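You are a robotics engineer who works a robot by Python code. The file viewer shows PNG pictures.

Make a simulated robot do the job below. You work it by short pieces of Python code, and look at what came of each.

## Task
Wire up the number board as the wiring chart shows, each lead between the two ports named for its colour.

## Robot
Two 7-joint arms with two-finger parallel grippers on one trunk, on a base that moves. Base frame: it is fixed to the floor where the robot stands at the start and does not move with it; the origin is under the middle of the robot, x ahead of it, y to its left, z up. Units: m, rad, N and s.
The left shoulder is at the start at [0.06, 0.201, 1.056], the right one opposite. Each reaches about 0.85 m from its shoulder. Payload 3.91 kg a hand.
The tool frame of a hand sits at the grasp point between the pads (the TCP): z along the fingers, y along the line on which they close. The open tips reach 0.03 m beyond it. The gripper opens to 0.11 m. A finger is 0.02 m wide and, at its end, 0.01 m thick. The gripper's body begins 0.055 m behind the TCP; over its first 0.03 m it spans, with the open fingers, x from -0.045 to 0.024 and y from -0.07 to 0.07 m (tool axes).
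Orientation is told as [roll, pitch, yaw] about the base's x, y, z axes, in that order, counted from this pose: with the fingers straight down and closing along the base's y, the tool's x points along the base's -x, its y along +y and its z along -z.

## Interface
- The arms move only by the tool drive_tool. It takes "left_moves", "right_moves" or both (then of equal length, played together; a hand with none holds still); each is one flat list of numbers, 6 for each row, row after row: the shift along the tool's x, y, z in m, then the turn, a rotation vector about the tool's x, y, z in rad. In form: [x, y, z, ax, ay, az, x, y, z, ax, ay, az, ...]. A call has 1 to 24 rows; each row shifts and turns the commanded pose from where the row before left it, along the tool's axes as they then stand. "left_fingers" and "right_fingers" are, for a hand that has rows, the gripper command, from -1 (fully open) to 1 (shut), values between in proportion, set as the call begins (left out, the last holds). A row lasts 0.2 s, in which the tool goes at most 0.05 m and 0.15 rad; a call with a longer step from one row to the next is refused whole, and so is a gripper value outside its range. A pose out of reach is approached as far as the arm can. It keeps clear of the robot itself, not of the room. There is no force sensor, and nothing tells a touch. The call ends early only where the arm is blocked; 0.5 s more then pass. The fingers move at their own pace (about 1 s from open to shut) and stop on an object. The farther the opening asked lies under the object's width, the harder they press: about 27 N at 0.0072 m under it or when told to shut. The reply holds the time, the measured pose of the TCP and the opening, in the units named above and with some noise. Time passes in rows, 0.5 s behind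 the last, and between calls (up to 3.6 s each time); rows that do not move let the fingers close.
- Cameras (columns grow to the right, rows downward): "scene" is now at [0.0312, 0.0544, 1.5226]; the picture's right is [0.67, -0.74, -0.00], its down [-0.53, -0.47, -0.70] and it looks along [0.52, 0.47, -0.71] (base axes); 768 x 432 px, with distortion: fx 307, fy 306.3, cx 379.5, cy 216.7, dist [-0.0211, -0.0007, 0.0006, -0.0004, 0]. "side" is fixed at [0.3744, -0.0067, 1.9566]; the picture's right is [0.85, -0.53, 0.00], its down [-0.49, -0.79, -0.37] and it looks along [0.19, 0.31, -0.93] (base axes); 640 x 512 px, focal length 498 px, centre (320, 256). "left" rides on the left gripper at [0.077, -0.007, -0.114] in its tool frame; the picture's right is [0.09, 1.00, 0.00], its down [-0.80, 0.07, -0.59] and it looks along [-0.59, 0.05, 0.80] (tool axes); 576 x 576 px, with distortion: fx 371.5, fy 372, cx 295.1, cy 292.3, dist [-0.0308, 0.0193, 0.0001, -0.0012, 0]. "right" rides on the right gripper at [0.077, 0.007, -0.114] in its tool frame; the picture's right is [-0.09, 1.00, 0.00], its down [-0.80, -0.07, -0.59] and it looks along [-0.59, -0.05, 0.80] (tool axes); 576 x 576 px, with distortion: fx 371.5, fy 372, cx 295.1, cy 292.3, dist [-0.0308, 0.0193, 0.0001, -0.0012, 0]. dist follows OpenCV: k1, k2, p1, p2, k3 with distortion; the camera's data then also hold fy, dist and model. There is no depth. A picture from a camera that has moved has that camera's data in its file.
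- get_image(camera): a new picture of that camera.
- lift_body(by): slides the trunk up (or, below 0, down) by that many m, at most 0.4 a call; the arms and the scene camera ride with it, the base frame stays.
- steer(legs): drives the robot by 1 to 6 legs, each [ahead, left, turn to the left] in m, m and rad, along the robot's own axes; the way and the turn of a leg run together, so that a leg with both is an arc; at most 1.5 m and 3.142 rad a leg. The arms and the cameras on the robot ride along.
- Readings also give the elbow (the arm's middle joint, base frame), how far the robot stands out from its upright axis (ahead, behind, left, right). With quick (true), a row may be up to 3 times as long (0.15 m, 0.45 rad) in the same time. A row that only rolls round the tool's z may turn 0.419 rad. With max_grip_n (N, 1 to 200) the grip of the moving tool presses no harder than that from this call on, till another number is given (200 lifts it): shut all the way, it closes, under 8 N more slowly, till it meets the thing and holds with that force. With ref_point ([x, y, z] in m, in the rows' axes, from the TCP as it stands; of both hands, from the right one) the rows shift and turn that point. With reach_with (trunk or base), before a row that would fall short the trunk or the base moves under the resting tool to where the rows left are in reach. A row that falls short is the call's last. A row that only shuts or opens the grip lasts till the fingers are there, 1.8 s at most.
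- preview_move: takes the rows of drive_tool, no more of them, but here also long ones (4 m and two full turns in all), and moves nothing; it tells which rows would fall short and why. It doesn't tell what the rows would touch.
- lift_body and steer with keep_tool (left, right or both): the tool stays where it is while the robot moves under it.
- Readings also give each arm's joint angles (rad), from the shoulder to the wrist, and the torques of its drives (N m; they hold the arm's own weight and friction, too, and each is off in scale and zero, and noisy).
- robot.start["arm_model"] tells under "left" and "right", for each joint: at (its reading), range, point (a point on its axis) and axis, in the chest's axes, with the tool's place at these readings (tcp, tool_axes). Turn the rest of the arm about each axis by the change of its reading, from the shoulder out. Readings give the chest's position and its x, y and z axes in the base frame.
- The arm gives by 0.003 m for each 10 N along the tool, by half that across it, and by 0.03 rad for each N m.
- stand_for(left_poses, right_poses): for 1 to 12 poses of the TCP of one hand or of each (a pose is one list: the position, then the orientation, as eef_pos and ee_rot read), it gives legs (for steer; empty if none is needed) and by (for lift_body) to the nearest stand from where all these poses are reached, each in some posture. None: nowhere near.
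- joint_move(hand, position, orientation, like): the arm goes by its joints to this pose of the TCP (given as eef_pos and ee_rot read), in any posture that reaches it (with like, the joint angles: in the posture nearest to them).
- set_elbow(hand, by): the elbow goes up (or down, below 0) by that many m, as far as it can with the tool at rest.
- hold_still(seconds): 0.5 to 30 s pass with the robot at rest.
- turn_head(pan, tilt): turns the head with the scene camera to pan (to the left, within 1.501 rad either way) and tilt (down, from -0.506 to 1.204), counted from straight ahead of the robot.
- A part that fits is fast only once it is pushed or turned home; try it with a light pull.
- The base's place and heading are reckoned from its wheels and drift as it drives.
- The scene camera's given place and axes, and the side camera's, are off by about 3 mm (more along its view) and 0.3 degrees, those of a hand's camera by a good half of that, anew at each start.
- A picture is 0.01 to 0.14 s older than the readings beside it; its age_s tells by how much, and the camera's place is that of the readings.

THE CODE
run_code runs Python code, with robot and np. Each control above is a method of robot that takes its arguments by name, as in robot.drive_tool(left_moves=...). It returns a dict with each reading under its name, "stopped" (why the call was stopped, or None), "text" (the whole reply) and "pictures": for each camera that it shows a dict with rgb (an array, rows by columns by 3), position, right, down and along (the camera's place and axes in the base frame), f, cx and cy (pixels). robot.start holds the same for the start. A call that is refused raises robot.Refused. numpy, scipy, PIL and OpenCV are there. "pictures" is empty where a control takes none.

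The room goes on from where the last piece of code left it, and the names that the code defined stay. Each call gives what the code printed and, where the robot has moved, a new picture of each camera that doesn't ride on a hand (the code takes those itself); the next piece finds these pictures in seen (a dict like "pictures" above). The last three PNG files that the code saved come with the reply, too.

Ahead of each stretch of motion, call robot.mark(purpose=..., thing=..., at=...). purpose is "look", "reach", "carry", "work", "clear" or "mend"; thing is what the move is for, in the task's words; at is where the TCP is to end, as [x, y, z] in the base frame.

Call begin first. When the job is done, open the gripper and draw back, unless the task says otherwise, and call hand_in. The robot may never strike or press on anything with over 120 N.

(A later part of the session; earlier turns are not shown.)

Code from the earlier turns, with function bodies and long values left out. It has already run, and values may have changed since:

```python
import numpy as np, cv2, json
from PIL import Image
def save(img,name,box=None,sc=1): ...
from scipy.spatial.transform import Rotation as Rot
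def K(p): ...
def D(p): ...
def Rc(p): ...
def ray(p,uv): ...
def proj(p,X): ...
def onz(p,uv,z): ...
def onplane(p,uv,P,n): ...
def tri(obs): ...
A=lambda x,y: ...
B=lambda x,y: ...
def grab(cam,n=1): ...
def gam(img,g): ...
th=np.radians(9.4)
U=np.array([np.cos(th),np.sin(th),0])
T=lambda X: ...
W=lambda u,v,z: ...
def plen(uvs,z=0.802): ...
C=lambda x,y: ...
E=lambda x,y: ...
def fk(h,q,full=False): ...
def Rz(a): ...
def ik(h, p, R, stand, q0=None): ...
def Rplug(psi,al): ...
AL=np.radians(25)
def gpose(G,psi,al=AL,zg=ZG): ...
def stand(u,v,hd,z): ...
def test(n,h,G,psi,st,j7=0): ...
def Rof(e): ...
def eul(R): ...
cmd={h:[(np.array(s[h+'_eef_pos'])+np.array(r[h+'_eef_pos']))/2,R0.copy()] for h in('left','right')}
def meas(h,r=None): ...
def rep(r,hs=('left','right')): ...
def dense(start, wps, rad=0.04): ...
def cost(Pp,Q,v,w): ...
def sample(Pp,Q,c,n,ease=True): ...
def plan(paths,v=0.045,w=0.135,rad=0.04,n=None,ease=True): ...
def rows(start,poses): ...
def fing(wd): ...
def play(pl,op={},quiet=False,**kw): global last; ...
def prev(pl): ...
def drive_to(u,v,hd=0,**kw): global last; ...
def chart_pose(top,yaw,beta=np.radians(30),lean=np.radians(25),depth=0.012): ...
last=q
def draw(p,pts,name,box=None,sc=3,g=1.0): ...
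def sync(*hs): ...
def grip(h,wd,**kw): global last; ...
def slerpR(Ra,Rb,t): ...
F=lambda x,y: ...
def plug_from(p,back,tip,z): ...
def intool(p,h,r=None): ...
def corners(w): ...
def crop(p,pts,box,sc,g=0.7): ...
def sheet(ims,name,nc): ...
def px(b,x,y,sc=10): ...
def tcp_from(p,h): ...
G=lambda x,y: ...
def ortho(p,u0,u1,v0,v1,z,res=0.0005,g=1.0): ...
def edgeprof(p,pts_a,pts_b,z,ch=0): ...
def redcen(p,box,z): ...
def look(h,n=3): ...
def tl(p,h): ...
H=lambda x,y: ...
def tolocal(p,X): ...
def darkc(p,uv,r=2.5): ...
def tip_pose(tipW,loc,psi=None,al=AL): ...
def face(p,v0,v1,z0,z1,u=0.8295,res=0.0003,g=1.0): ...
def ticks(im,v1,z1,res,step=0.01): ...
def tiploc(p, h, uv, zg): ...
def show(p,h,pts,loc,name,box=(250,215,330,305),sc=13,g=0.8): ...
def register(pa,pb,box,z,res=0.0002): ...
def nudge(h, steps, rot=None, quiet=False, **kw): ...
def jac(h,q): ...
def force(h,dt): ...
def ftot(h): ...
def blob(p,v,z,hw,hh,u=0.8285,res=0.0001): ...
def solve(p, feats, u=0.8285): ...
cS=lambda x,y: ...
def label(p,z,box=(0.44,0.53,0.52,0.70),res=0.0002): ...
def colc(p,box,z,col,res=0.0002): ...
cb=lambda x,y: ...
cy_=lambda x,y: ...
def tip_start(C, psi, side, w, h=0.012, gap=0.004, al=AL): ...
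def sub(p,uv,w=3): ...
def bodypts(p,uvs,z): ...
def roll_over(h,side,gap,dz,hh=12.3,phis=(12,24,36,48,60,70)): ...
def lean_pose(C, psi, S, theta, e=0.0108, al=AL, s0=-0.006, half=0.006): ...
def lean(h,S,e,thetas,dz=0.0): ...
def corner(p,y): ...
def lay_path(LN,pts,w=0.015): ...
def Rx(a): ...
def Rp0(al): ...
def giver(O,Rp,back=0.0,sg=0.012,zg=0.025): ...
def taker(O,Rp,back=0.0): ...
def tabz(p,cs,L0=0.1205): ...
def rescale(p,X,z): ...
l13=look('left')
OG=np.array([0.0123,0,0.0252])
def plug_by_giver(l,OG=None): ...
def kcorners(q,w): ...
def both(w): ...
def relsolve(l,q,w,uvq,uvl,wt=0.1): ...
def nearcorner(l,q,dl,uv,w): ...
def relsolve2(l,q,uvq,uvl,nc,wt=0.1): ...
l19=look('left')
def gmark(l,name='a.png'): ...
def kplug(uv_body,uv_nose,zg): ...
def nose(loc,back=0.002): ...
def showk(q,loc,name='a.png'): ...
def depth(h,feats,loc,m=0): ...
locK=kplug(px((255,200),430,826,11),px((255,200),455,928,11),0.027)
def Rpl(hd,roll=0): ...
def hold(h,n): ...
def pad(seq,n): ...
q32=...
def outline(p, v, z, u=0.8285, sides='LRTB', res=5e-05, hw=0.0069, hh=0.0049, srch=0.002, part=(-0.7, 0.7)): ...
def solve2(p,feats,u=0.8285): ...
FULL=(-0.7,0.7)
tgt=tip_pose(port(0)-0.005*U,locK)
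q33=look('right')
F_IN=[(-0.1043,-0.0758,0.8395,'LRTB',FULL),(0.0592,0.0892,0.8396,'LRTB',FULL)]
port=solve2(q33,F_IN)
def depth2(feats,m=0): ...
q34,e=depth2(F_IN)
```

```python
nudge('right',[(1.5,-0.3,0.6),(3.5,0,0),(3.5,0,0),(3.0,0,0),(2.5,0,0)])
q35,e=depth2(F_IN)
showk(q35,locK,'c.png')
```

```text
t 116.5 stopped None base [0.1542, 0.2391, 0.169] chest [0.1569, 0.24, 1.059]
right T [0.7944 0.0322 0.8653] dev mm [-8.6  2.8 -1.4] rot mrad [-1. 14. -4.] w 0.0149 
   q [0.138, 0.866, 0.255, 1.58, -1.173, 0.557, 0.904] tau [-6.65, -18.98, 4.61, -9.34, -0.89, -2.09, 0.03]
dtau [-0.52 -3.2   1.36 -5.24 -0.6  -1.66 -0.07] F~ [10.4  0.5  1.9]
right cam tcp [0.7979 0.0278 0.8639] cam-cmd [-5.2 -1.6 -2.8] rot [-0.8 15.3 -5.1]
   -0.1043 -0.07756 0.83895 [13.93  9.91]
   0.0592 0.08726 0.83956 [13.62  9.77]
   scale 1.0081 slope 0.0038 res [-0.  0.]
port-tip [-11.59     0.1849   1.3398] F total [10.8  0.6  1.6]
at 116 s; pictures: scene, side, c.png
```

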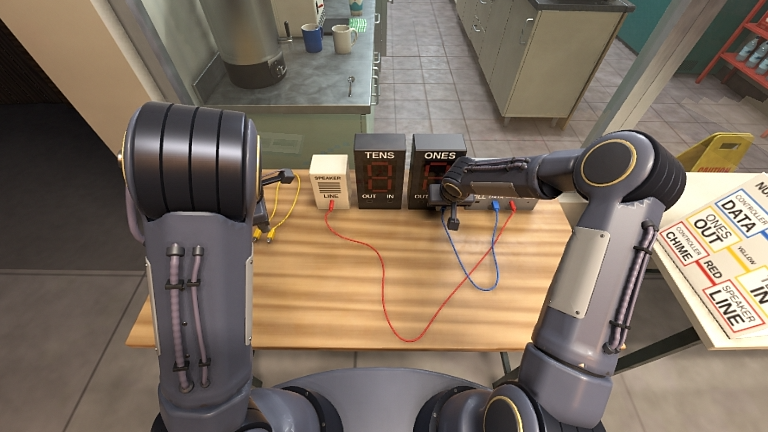

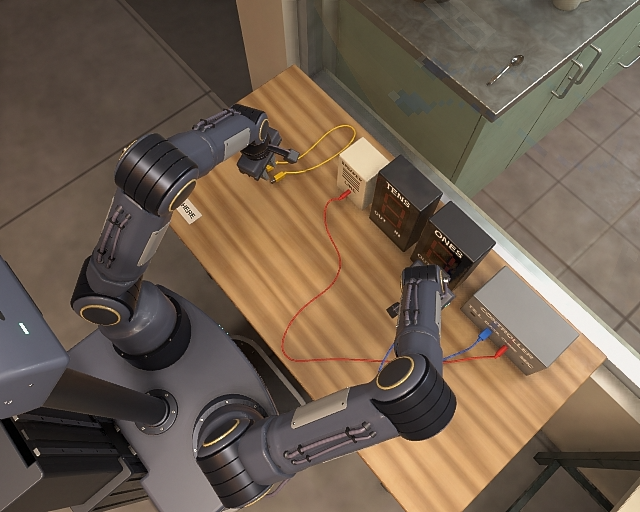

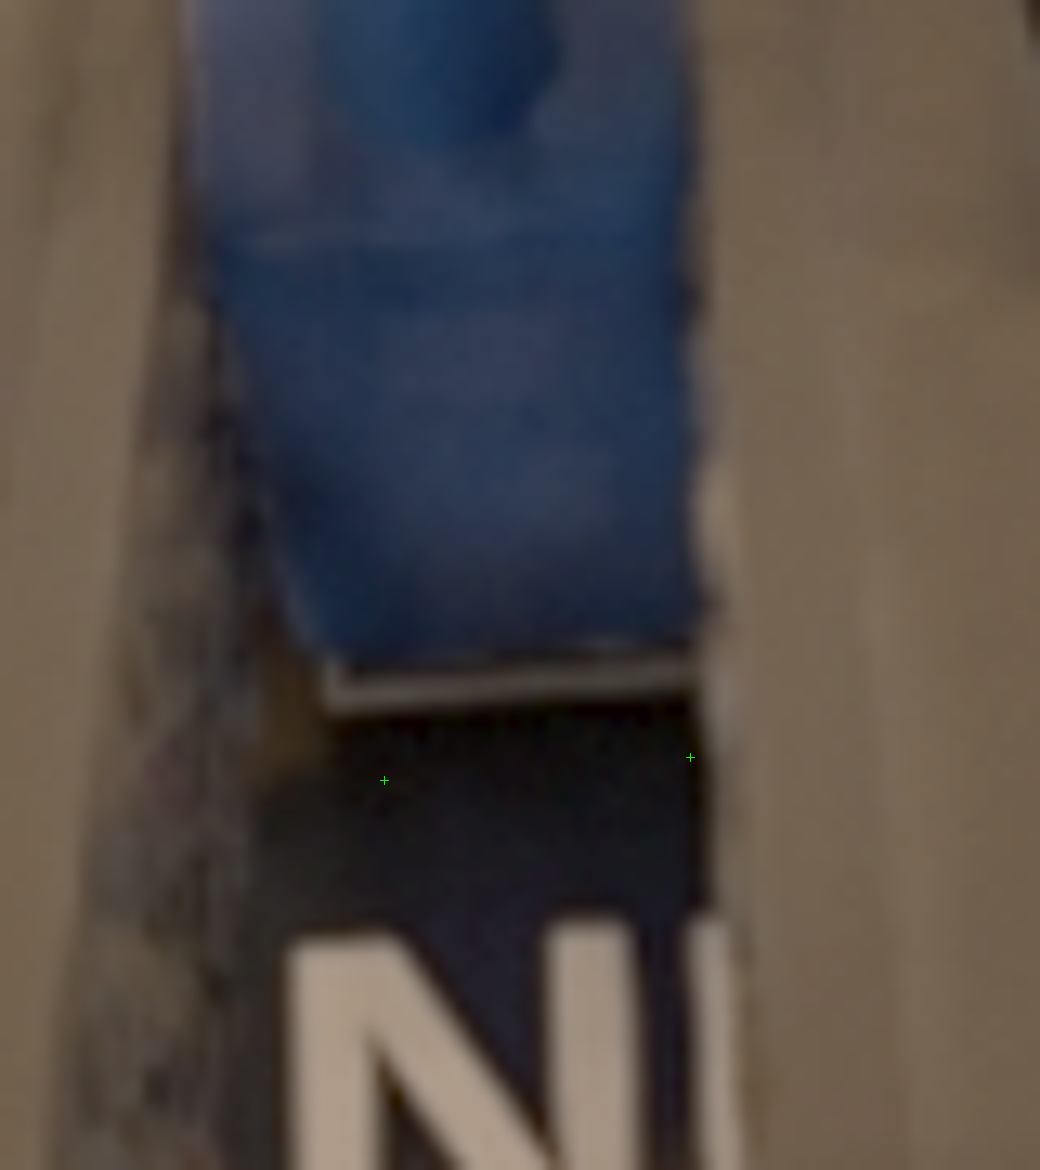

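```python
nudge('right',[(2.5,0,0.2),(2.0,0,0),(1.5,0,0)])
q36,e=depth2(F_IN)
showk(q36,locK,'c.png')
```

```text
t 117.3 stopped None base [0.1542, 0.2391, 0.169] chest [0.1565, 0.2398, 1.0589]
right T [0.8009 0.0316 0.8653] dev mm [-8.1  2.2 -1.6] rot mrad [-4. 16. -9.] w 0.0149 
   q [0.138, 0.876, 0.258, 1.557, -1.162, 0.569, 0.89] tau [-8.61, -18.14, 5.39, -10.2, -0.9, -3.1, 0.06]
dtau [-1.96  0.84  0.78 -0.86 -0.01 -1.01  0.03] F~ [ 4.4  2.9 -2.2]
right cam tcp [0.8029 0.0287 0.864 ] cam-cmd [-6.2 -0.7 -2.9] rot [-2.5 17.4 -6.5]
   -0.1043 -0.07651 0.83927 [13.89  9.88]
   0.0592 0.08791 0.83996 [13.61  9.76]
   scale 1.0056 slope 0.0043 res [-0.  0.]
port-tip [-16.1346   0.1791   1.4895] F total [15.2  3.4 -0.5]
at 117 s; pictures: scene, side, c.png
```

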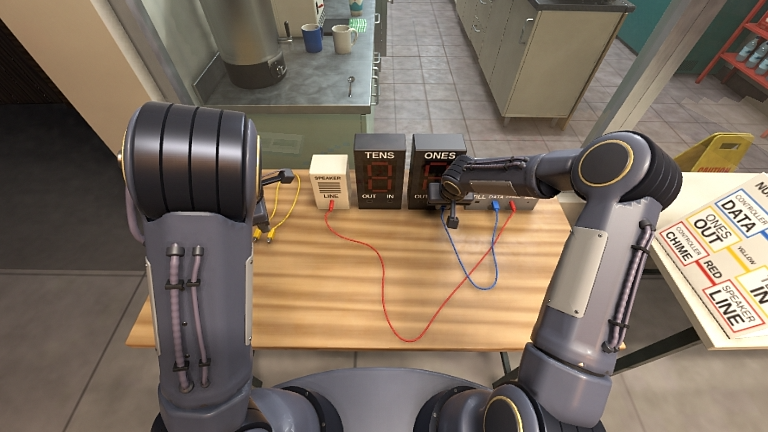

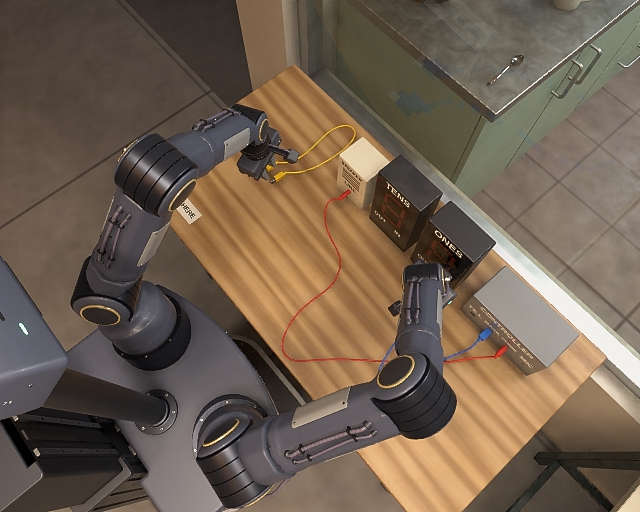

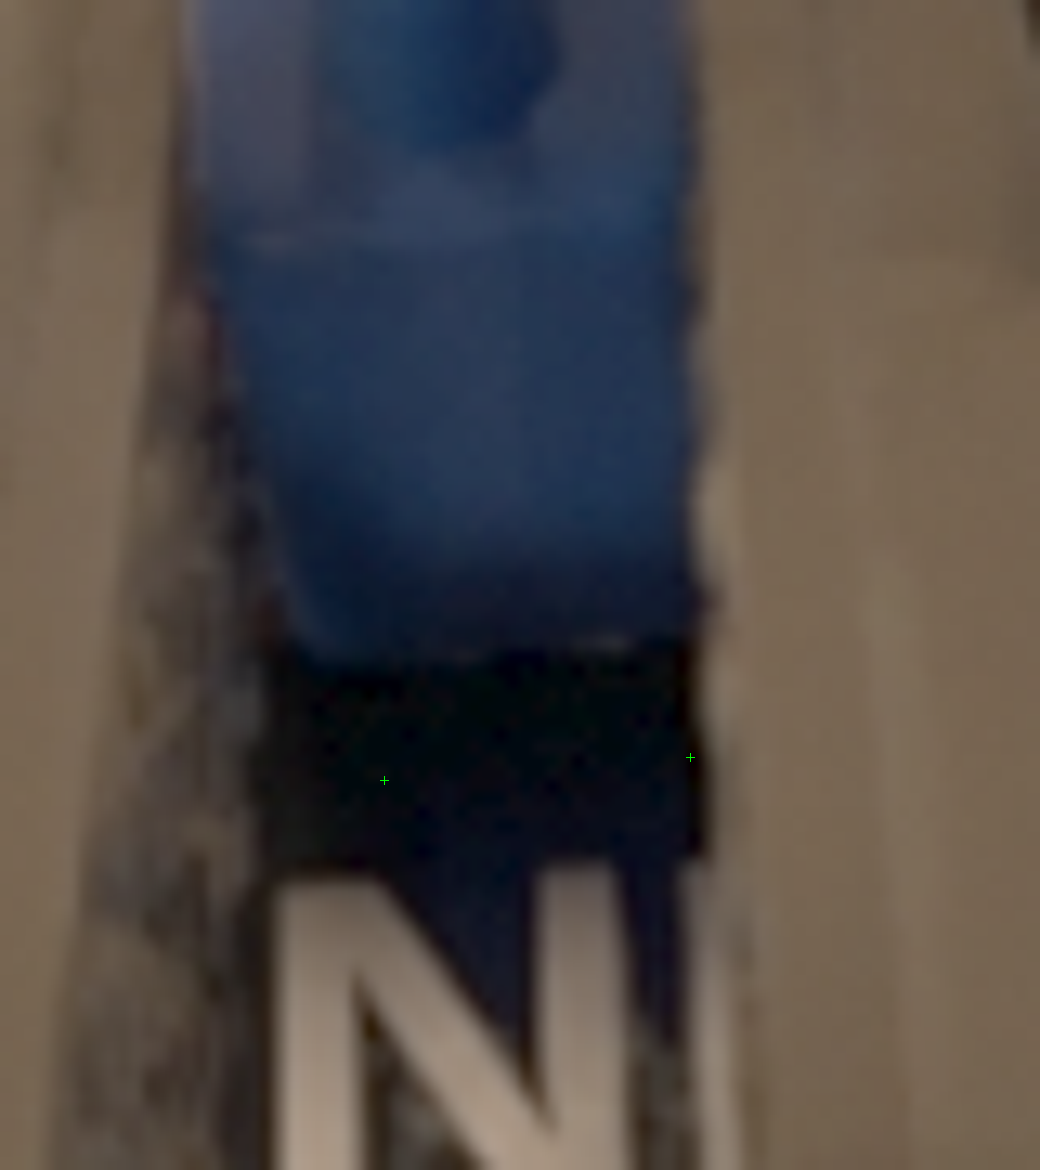

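```python
nudge('right',[(2.5,0,0)],quiet=True)
q37,e=depth2(F_IN);print('depth',-e[0]-e[2]*1.67)
if abs((-e[0]-e[2]*1.67)-13.65)<0.6:
    nudge('right',[(-4,0,0),(-4,0,0),(-2.8,0,0)])
    q38,e=depth2(F_IN);print('depth',-e[0]-e[2]*1.67)
    showk(q38,locK,'c.png')
```

```text
dtau [ 1.28 -0.94  0.12 -1.93 -0.35 -0.53 -0.02] F~ [ 4.9 -0.8 -0.8]
right cam tcp [0.8031 0.0297 0.8649] cam-cmd [-8.4  0.3 -1.9] rot [-3.2 20.3 -7.2]
   -0.1043 -0.07545 0.84023 [13.88  9.87]
   0.0592 0.08881 0.84096 [13.59  9.74]
   scale 1.0046 slope 0.0045 res [-0.  0.]
port-tip [-16.1862   0.1737   1.5372] F total [20.   2.6 -1.2]
depth 13.619089625712043
t 118.6 stopped None base [0.1546, 0.2392, 0.169] chest [0.1572, 0.2402, 1.0591]
right T [0.8006 0.0315 0.8648] dev mm [-0.2  2.1 -2.1] rot mrad [-1. -1. -6.] w 0.0149 
   q [0.129, 0.866, 0.241, 1.578, -1.187, 0.539, 0.923] tau [-7.6, -17.71, 4.48, -3.29, -0.12, -0.45, 0.05]
dtau [-0.27  1.37 -1.03  8.84  1.13  3.18  0.01] F~ [-25.2  -1.7   7.1]
right cam tcp [0.8035 0.0287 0.8634] cam-cmd [ 2.7 -0.7 -3.4] rot [-1.8 -0.7 -6.1]
   -0.1043 -0.07567 0.84015 [13.81  9.79]
   0.0592 0.08762 0.84051 [13.52  9.67]
   scale 0.9987 slope 0.0022 res [-0.  0.]
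port-tip [-16.1888   0.171    1.2793] F total [-4.6  1.2  5.5]
depth 14.052373797803327
at 119 s; pictures: scene, side, c.png
```

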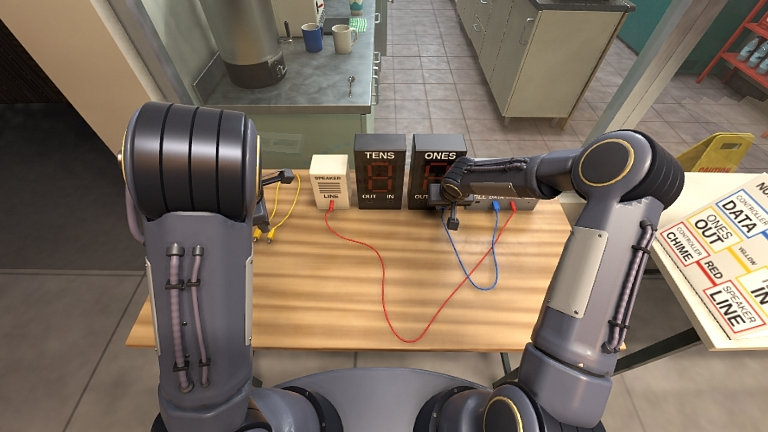

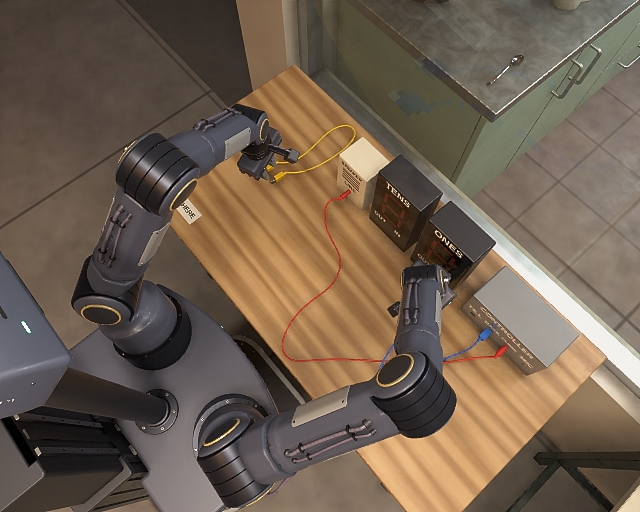

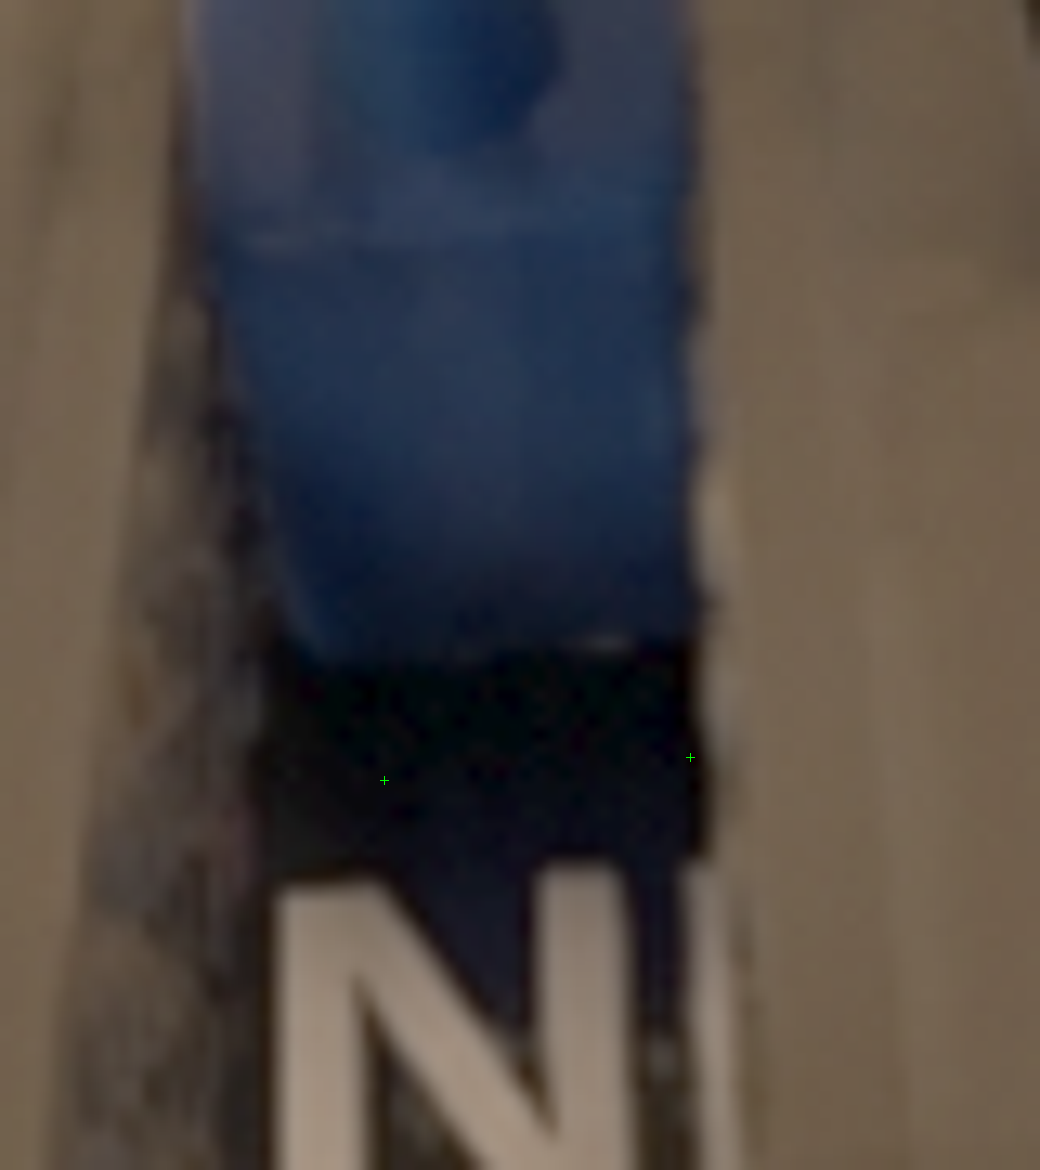

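```python
x,y,h0=last['robot x, y, heading'];St=[x,y,h0,last['chest position'][2]]
for O,hd in [((0.66,0.46,0.95),30),((0.68,0.46,0.95),45),((0.70,0.46,0.95),60),((0.70,0.44,0.95),75),((0.68,0.28,0.94),20),((0.68,0.28,0.94),45)]:
    Rp=Rpl(hd,-80)
    a=ik('left',*giver(W(*O),Rp),St,[0.3,1.0,0.5,1.7,0.5,0.5,-0.3]);b=ik('right',*taker(W(*O),Rp),St,last['right_joint angles'])
    print(O,hd,'L',np.round(a[0],2),np.round(a[1:],3),'R',np.round(b[0],2),np.round(b[1:],3))
l24=look('left')
Image.fromarray(ortho(l24,0.66,0.80,0.47,0.61,0.8155,0.00015,0.8)).save('a.png')
Image.fromarray(gam(l24['rgb'],0.8)).resize((1152,1152),Image.LANCZOS).save('b.png')
```

```text
(0.66, 0.46, 0.95) 30 L [ 0.83  0.67  0.18  1.81  1.1   1.19 -1.02] [0.   0.   0.82] R [-0.69  0.99  0.26  1.4  -0.71  0.67  0.82] [0.    0.    1.069]
(0.68, 0.46, 0.95) 45 L [ 0.8   0.62  0.16  1.97  1.44  1.05 -1.22] [0.    0.    0.679] R [-0.56  1.03  0.34  1.3  -0.57  0.71  0.35] [0.    0.    1.028]
(0.7, 0.46, 0.95) 60 L [ 0.68  0.6   0.08  2.12  1.89  1.01 -1.48] [0.    0.    0.533] R [-0.48  1.1   0.4   1.14 -0.42  0.84 -0.1 ] [0.    0.    0.955]
(0.7, 0.44, 0.95) 75 L [ 0.44  0.62 -0.02  2.31  2.45  1.16 -1.78] [0.   0.   0.34] R [-0.42  1.12  0.42  1.07 -0.32  0.97 -0.48] [0.    0.    0.935]
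(0.68, 0.28, 0.94) 20 L [ 0.47  0.82  0.25  1.89  1.31  0.93 -1.15] [0.    0.    0.763] R [-0.4   0.68  0.22  1.83 -0.82  0.49  0.89] [0.    0.    0.826]
(0.68, 0.28, 0.94) 45 L [ 0.27  0.76  0.06  2.22  2.14  1.02 -1.71] [0.    0.    0.437] R [-0.16  0.72  0.4   1.75 -0.52  0.56  0.09] [0.    0.    0.903]
left cam tcp [0.684  0.4906 0.943 ] cam-cmd [ 2.2  0.8 -1.7] rot [1.2 1.9 4.2]
at 119 s; pictures: a.png, b.png
```

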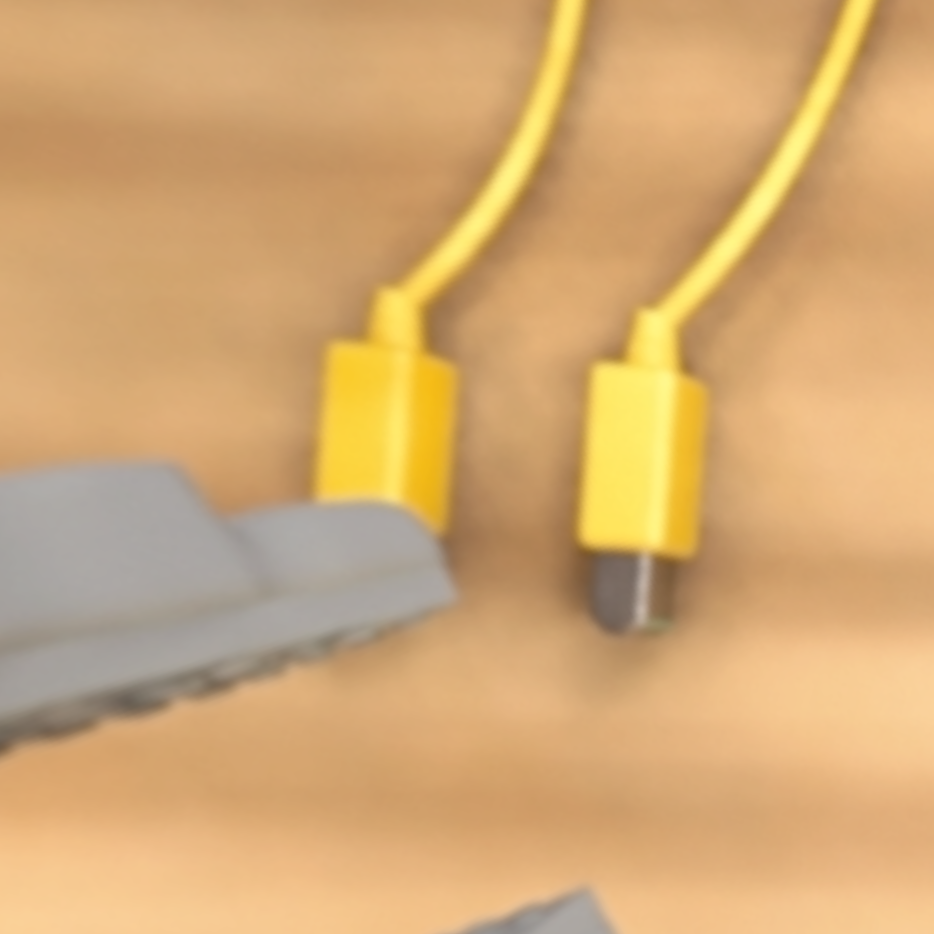

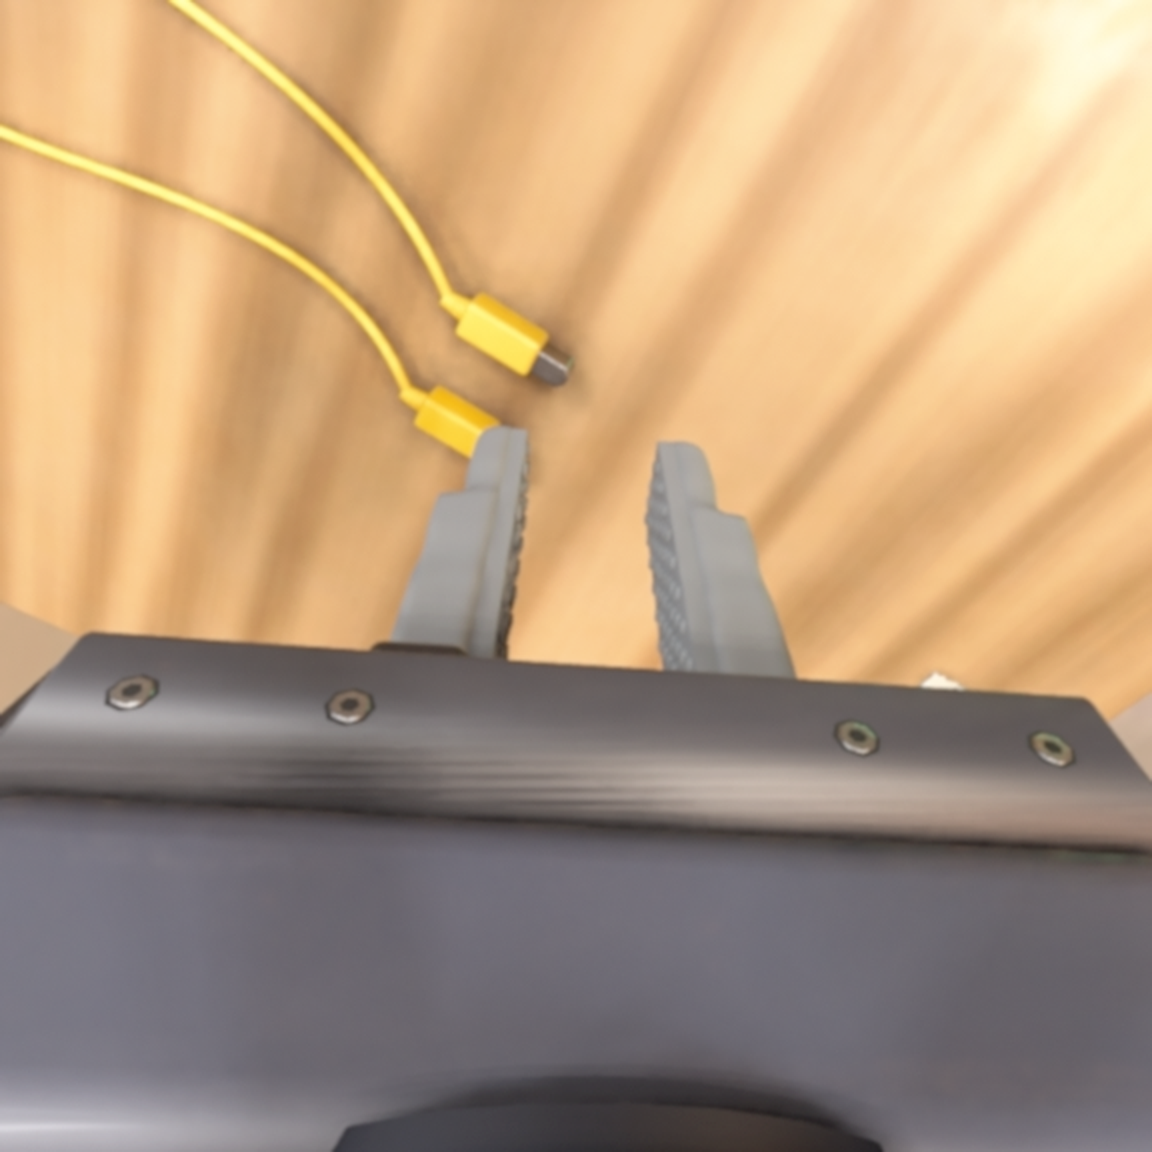

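```python
y1=W(0.7205,0.5563,0.808); y2=W(0.717,0.517,0.808)
HO3=(W(0.68,0.45,0.95),Rpl(40,-80))
pR,RR_=cmd['right']
robot.mark(purpose='clear',thing='blue lead',at=(pR-0.05*RR_[:,2]).tolist())
nudge('right',[(1.5,0,0),(0,0,0),(0,0,0)],op={'right':0.036})
pR,RR_=cmd['right']
wait=taker(W(0.66,0.20,0.94),Rpl(18,-80),0.085)
plR=plan({'right':[(pR-0.055*RR_[:,2],RR_),wait]},v=0.035,rad=0.025)['right']
gy=giver(y1,Rpl(176.3),0.035)
plL=plan({'left':[giver(y1,Rpl(160),0.075),gy]},v=0.03,rad=0.03)['left']
n=max(len(plL),len(plR));print(len(plL),len(plR))
pl={'left':pad(plL,n),'right':pad(plR,n)}
o=prev(pl)
if 'every row' in o['text'] and last['right_grip_width']>0.03:
    robot.mark(purpose='reach',thing='yellow lead',at=giver(y1,Rpl(176.3))[0].tolist())
    play(pl)
    l25=look('left')
    Image.fromarray(ortho(l25,0.69,0.77,0.50,0.59,0.8155,0.0001,0.8)).save('a.png')
    Image.fromarray(gam(l25['rgb'],0.8)).resize((1152,1152),Image.LANCZOS).save('b.png')
    q39=look('right');Image.fromarray(gam(q39['rgb'],0.7)).resize((1152,1152),Image.LANCZOS).save('c.png')
```

```text
t 120.0 stopped None base [0.1542, 0.2391, 0.169] chest [0.1569, 0.2407, 1.0576]
right T [0.7988 0.0327 0.8638] dev mm [-3.5  3.3 -3.1] rot mrad [ 0.  2. -7.] w 0.0361 
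   q [0.127, 0.864, 0.241, 1.581, -1.185, 0.539, 0.922] tau [-6.32, -15.69, 3.19, -4.07, -0.27, -0.38, 0.09]
dtau [ 1.28  2.02 -1.29 -0.78 -0.15  0.07  0.04] F~ [ 4.8 -1.  -5.8]
10 10
10 rows: every row is in reach
t 122.4 stopped None base [0.1543, 0.2391, 0.169] chest [0.1566, 0.2398, 1.0583]
left T [0.7081 0.5572 0.8661] dev mm [-0.4  0.2 -1.9] rot mrad [-2.  5.  3.] w 0.0259 
   q [-0.367, 1.08, -1.159, 1.484, 0.763, 0.99, 2.265] tau [-5.36, -15.04, -4.15, -4.6, 0.19, 0.03, -0.02]
right T [0.6008 0.1694 1.0346] dev mm [-4.8  5.2 -3. ] rot mrad [-3. -5. -1.] w 0.0361 
   q [0.073, 0.3, 0.665, 2.073, -0.721, 0.651, 0.75] tau [-2.95, -7.64, 2.94, -5.91, -0.09, -0.47, 0.03]
left cam tcp [0.7086 0.5585 0.8656] cam-cmd [ 0.1  1.4 -2.4] rot [-3.8  3.   2.2]
right cam tcp [0.6038 0.169  1.034 ] cam-cmd [-1.9  4.7 -3.5] rot [-2.5 -7.2 -2.5]
at 122 s; pictures: scene, side, a.png, b.png, c.png
```

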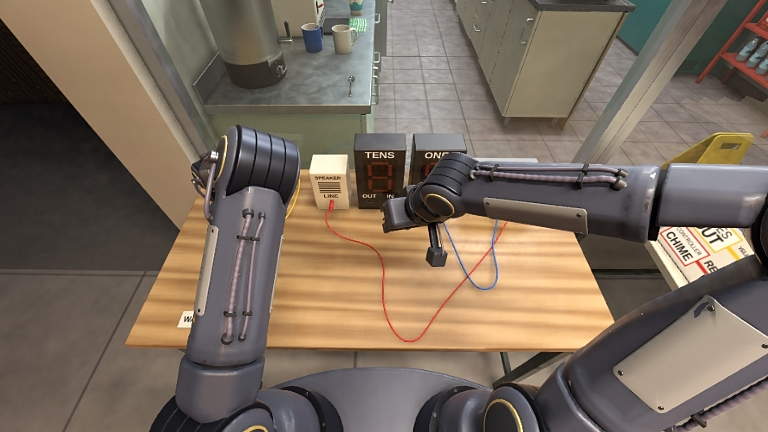

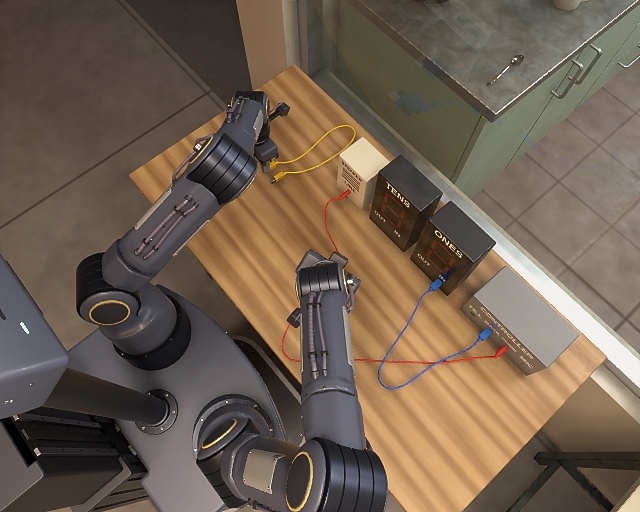

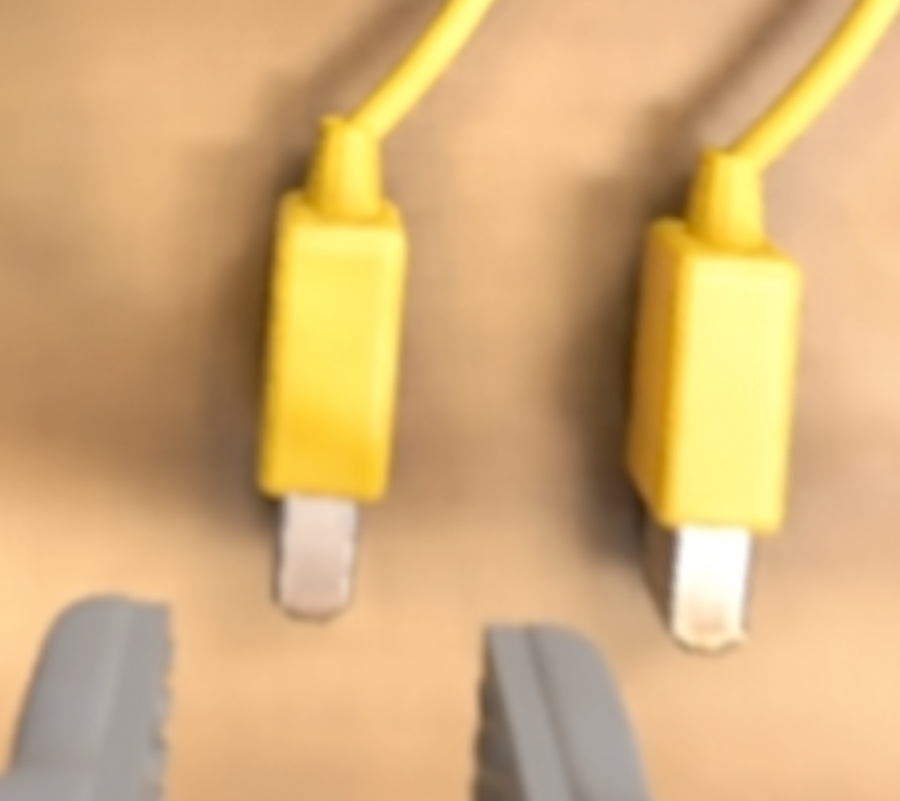

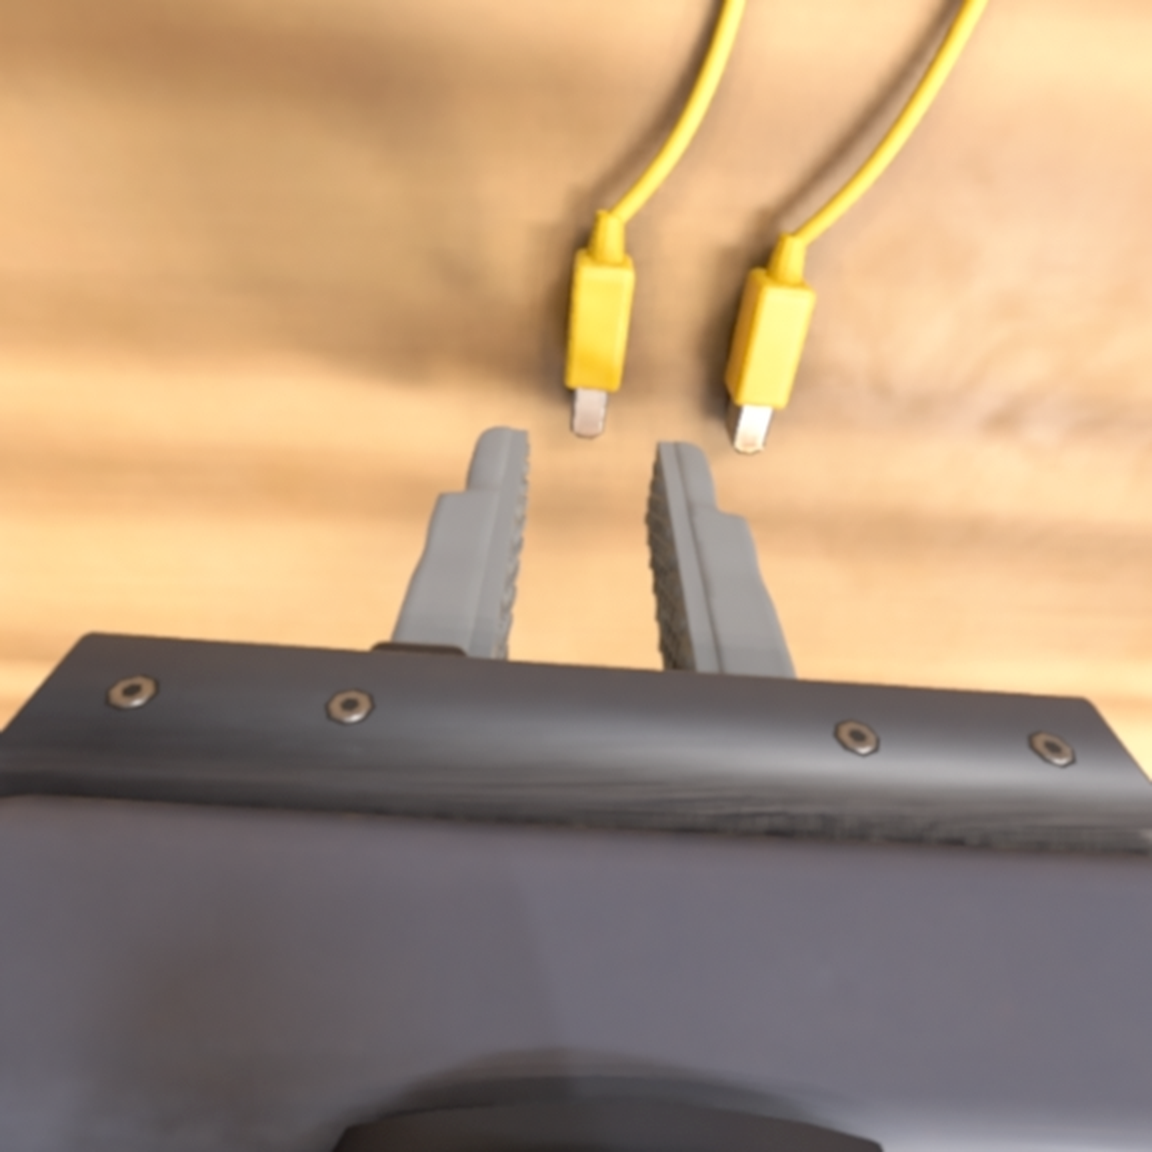

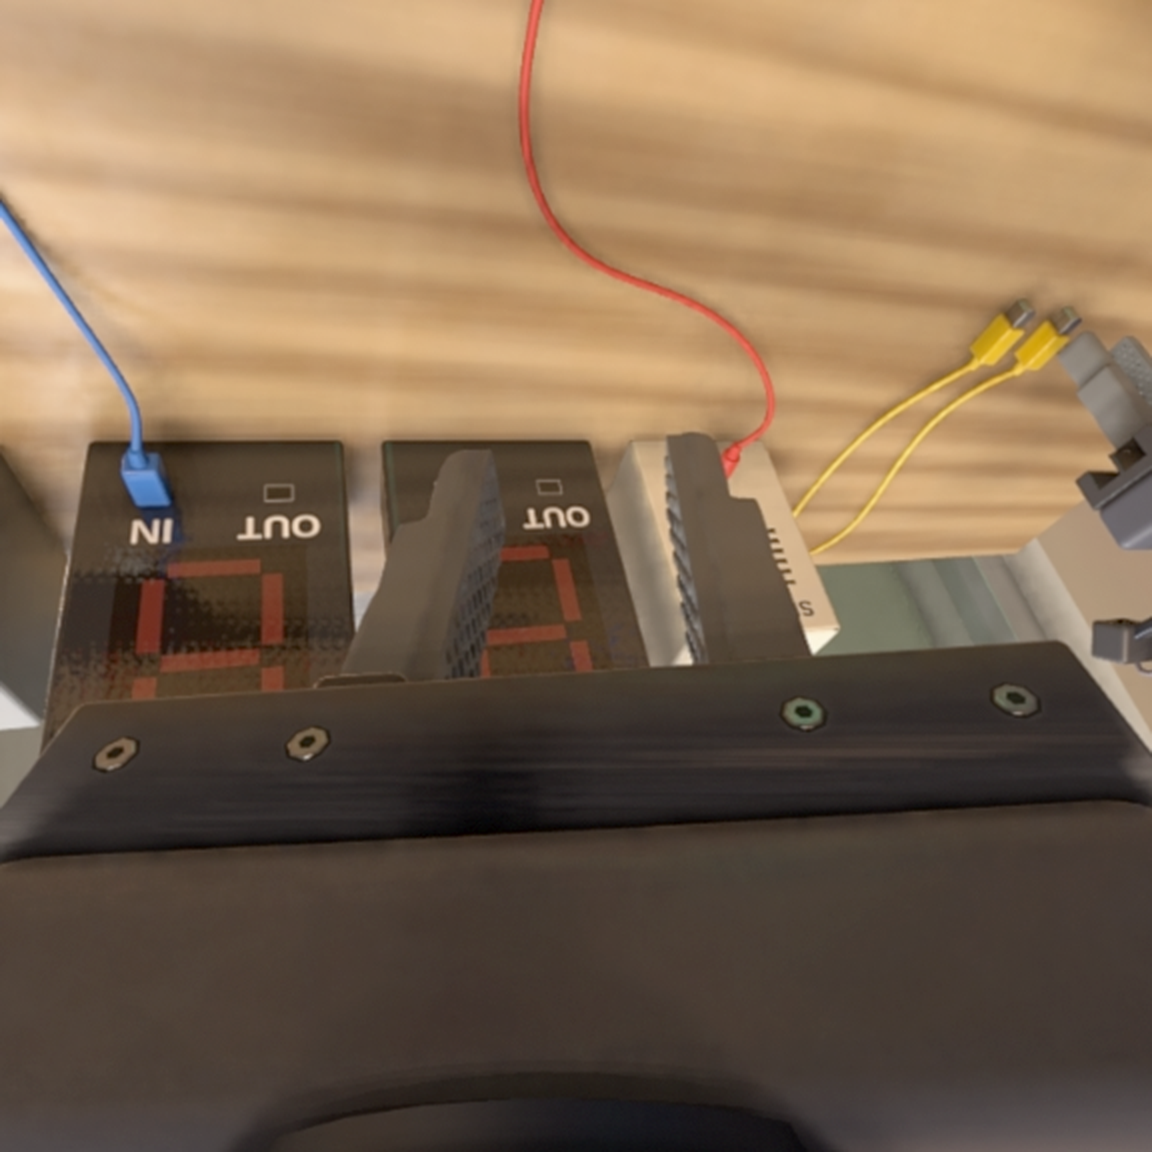

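```python
y1=W(0.7204,0.5579,0.808)
cmd['left']=[l25['tcp'],l25['R']]
tg=giver(y1,Rpl(176),0.0,sg=0.0125)
play(plan({'left':[tg]},v=0.012))
l26=look('left');gmark(l26)
Image.fromarray(ortho(l26,0.69,0.77,0.50,0.59,0.8155,0.0001,0.8)).save('b.png')
```

```text
t 123.7 stopped None base [0.1543, 0.2391, 0.169] chest [0.1566, 0.2397, 1.0583]
left T [0.7076 0.5572 0.8342] dev mm [-0.3 -1.6  1.2] rot mrad [ 7. -2.  4.] w 0.0259 
   q [-0.332, 1.126, -1.112, 1.496, 0.801, 0.913, 2.241] tau [-5.72, -15.38, -4.51, -4.49, 0.12, 0.13, -0.01]
left cam tcp [0.7081 0.5579 0.8337] cam-cmd [ 0.2 -0.8  0.7] rot [ 5.8 -0.9  5.9]
at 124 s; pictures: scene, side, a.png, b.png
```

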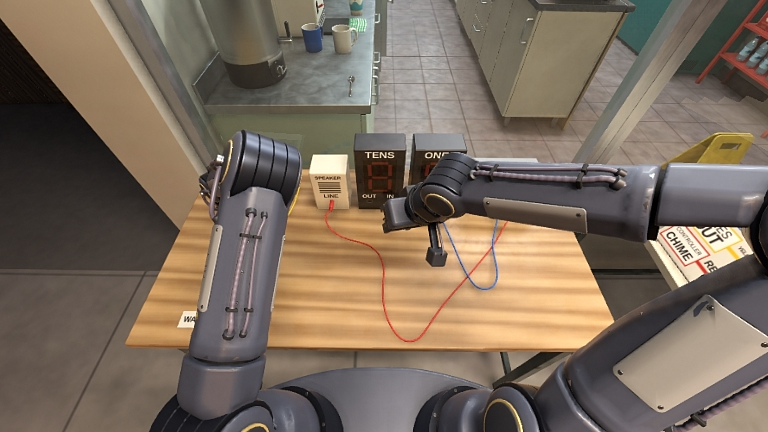

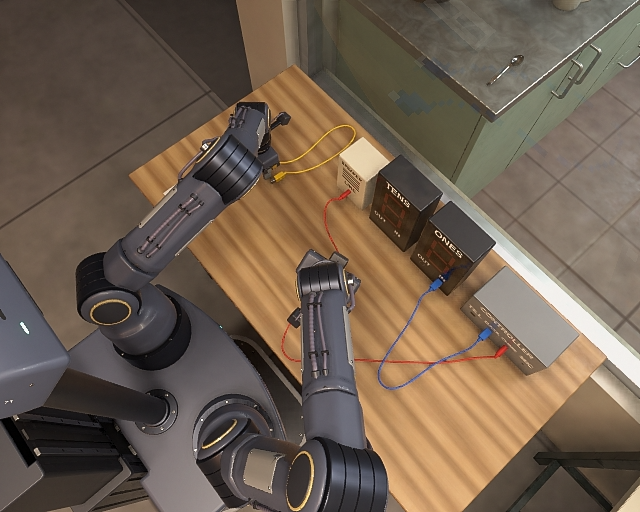

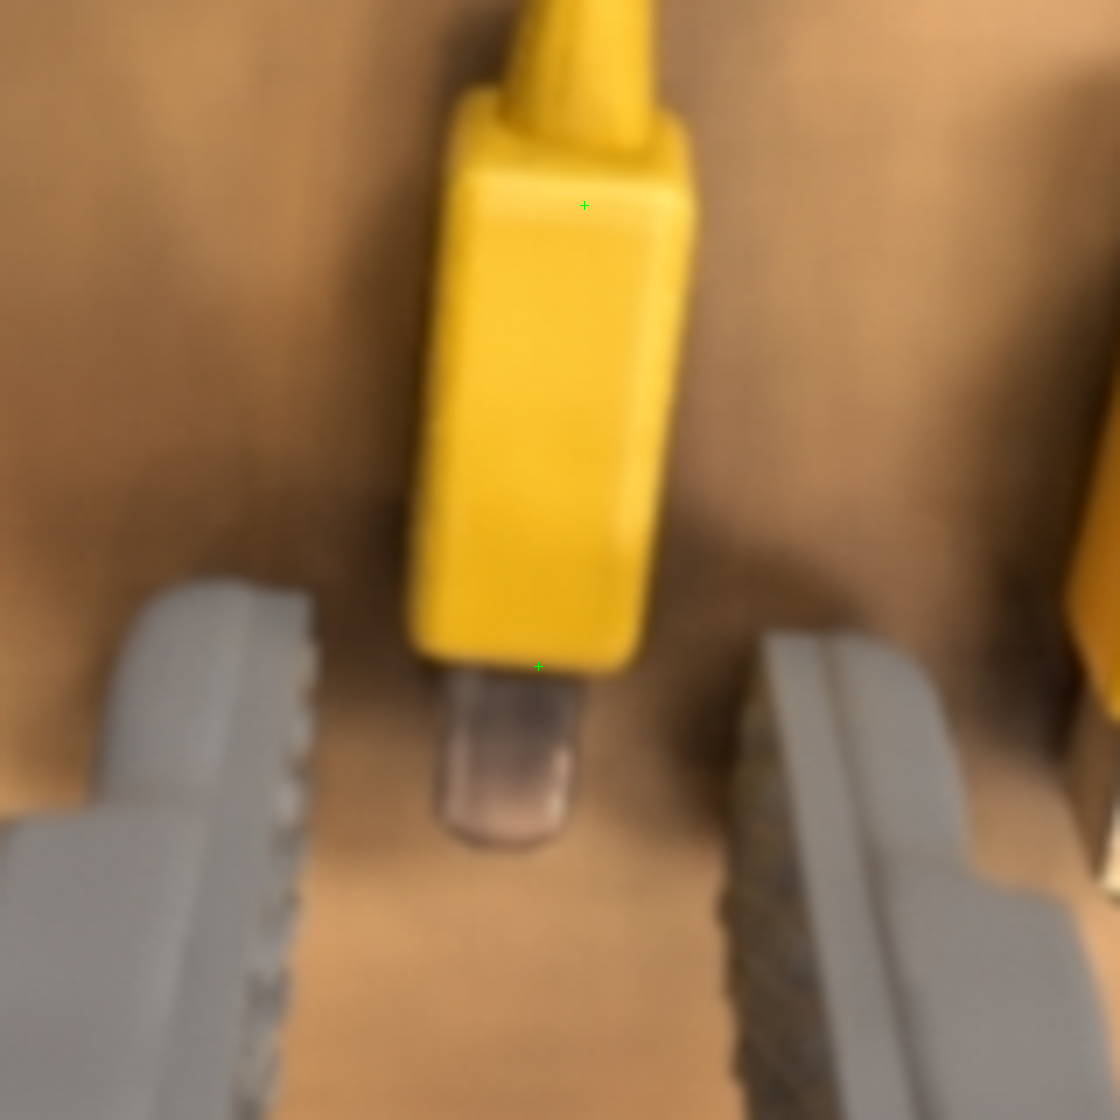

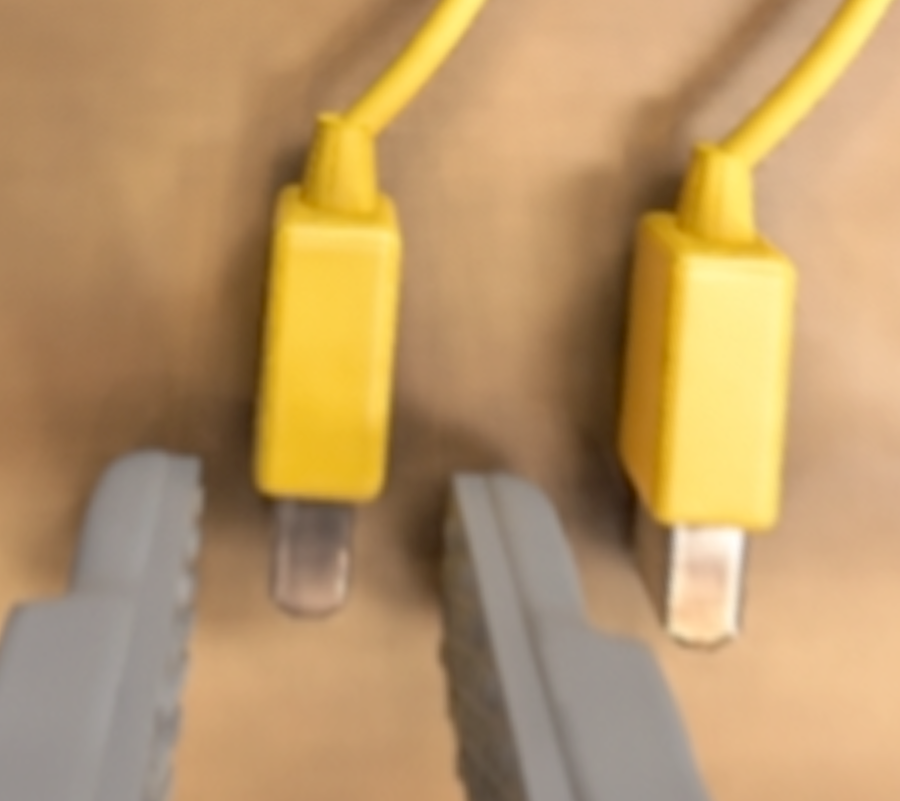

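```python
mk=[OG+[0,0,-0.0075],OG+[0.0257,0,-0.0075]]
sheet([crop(tl(p,'left'),mk,(260,130,340,270),6,1.0) for p in (l13,l19,l26)],'a.png',3)
```

```text
at 124 s; pictures: a.png
```

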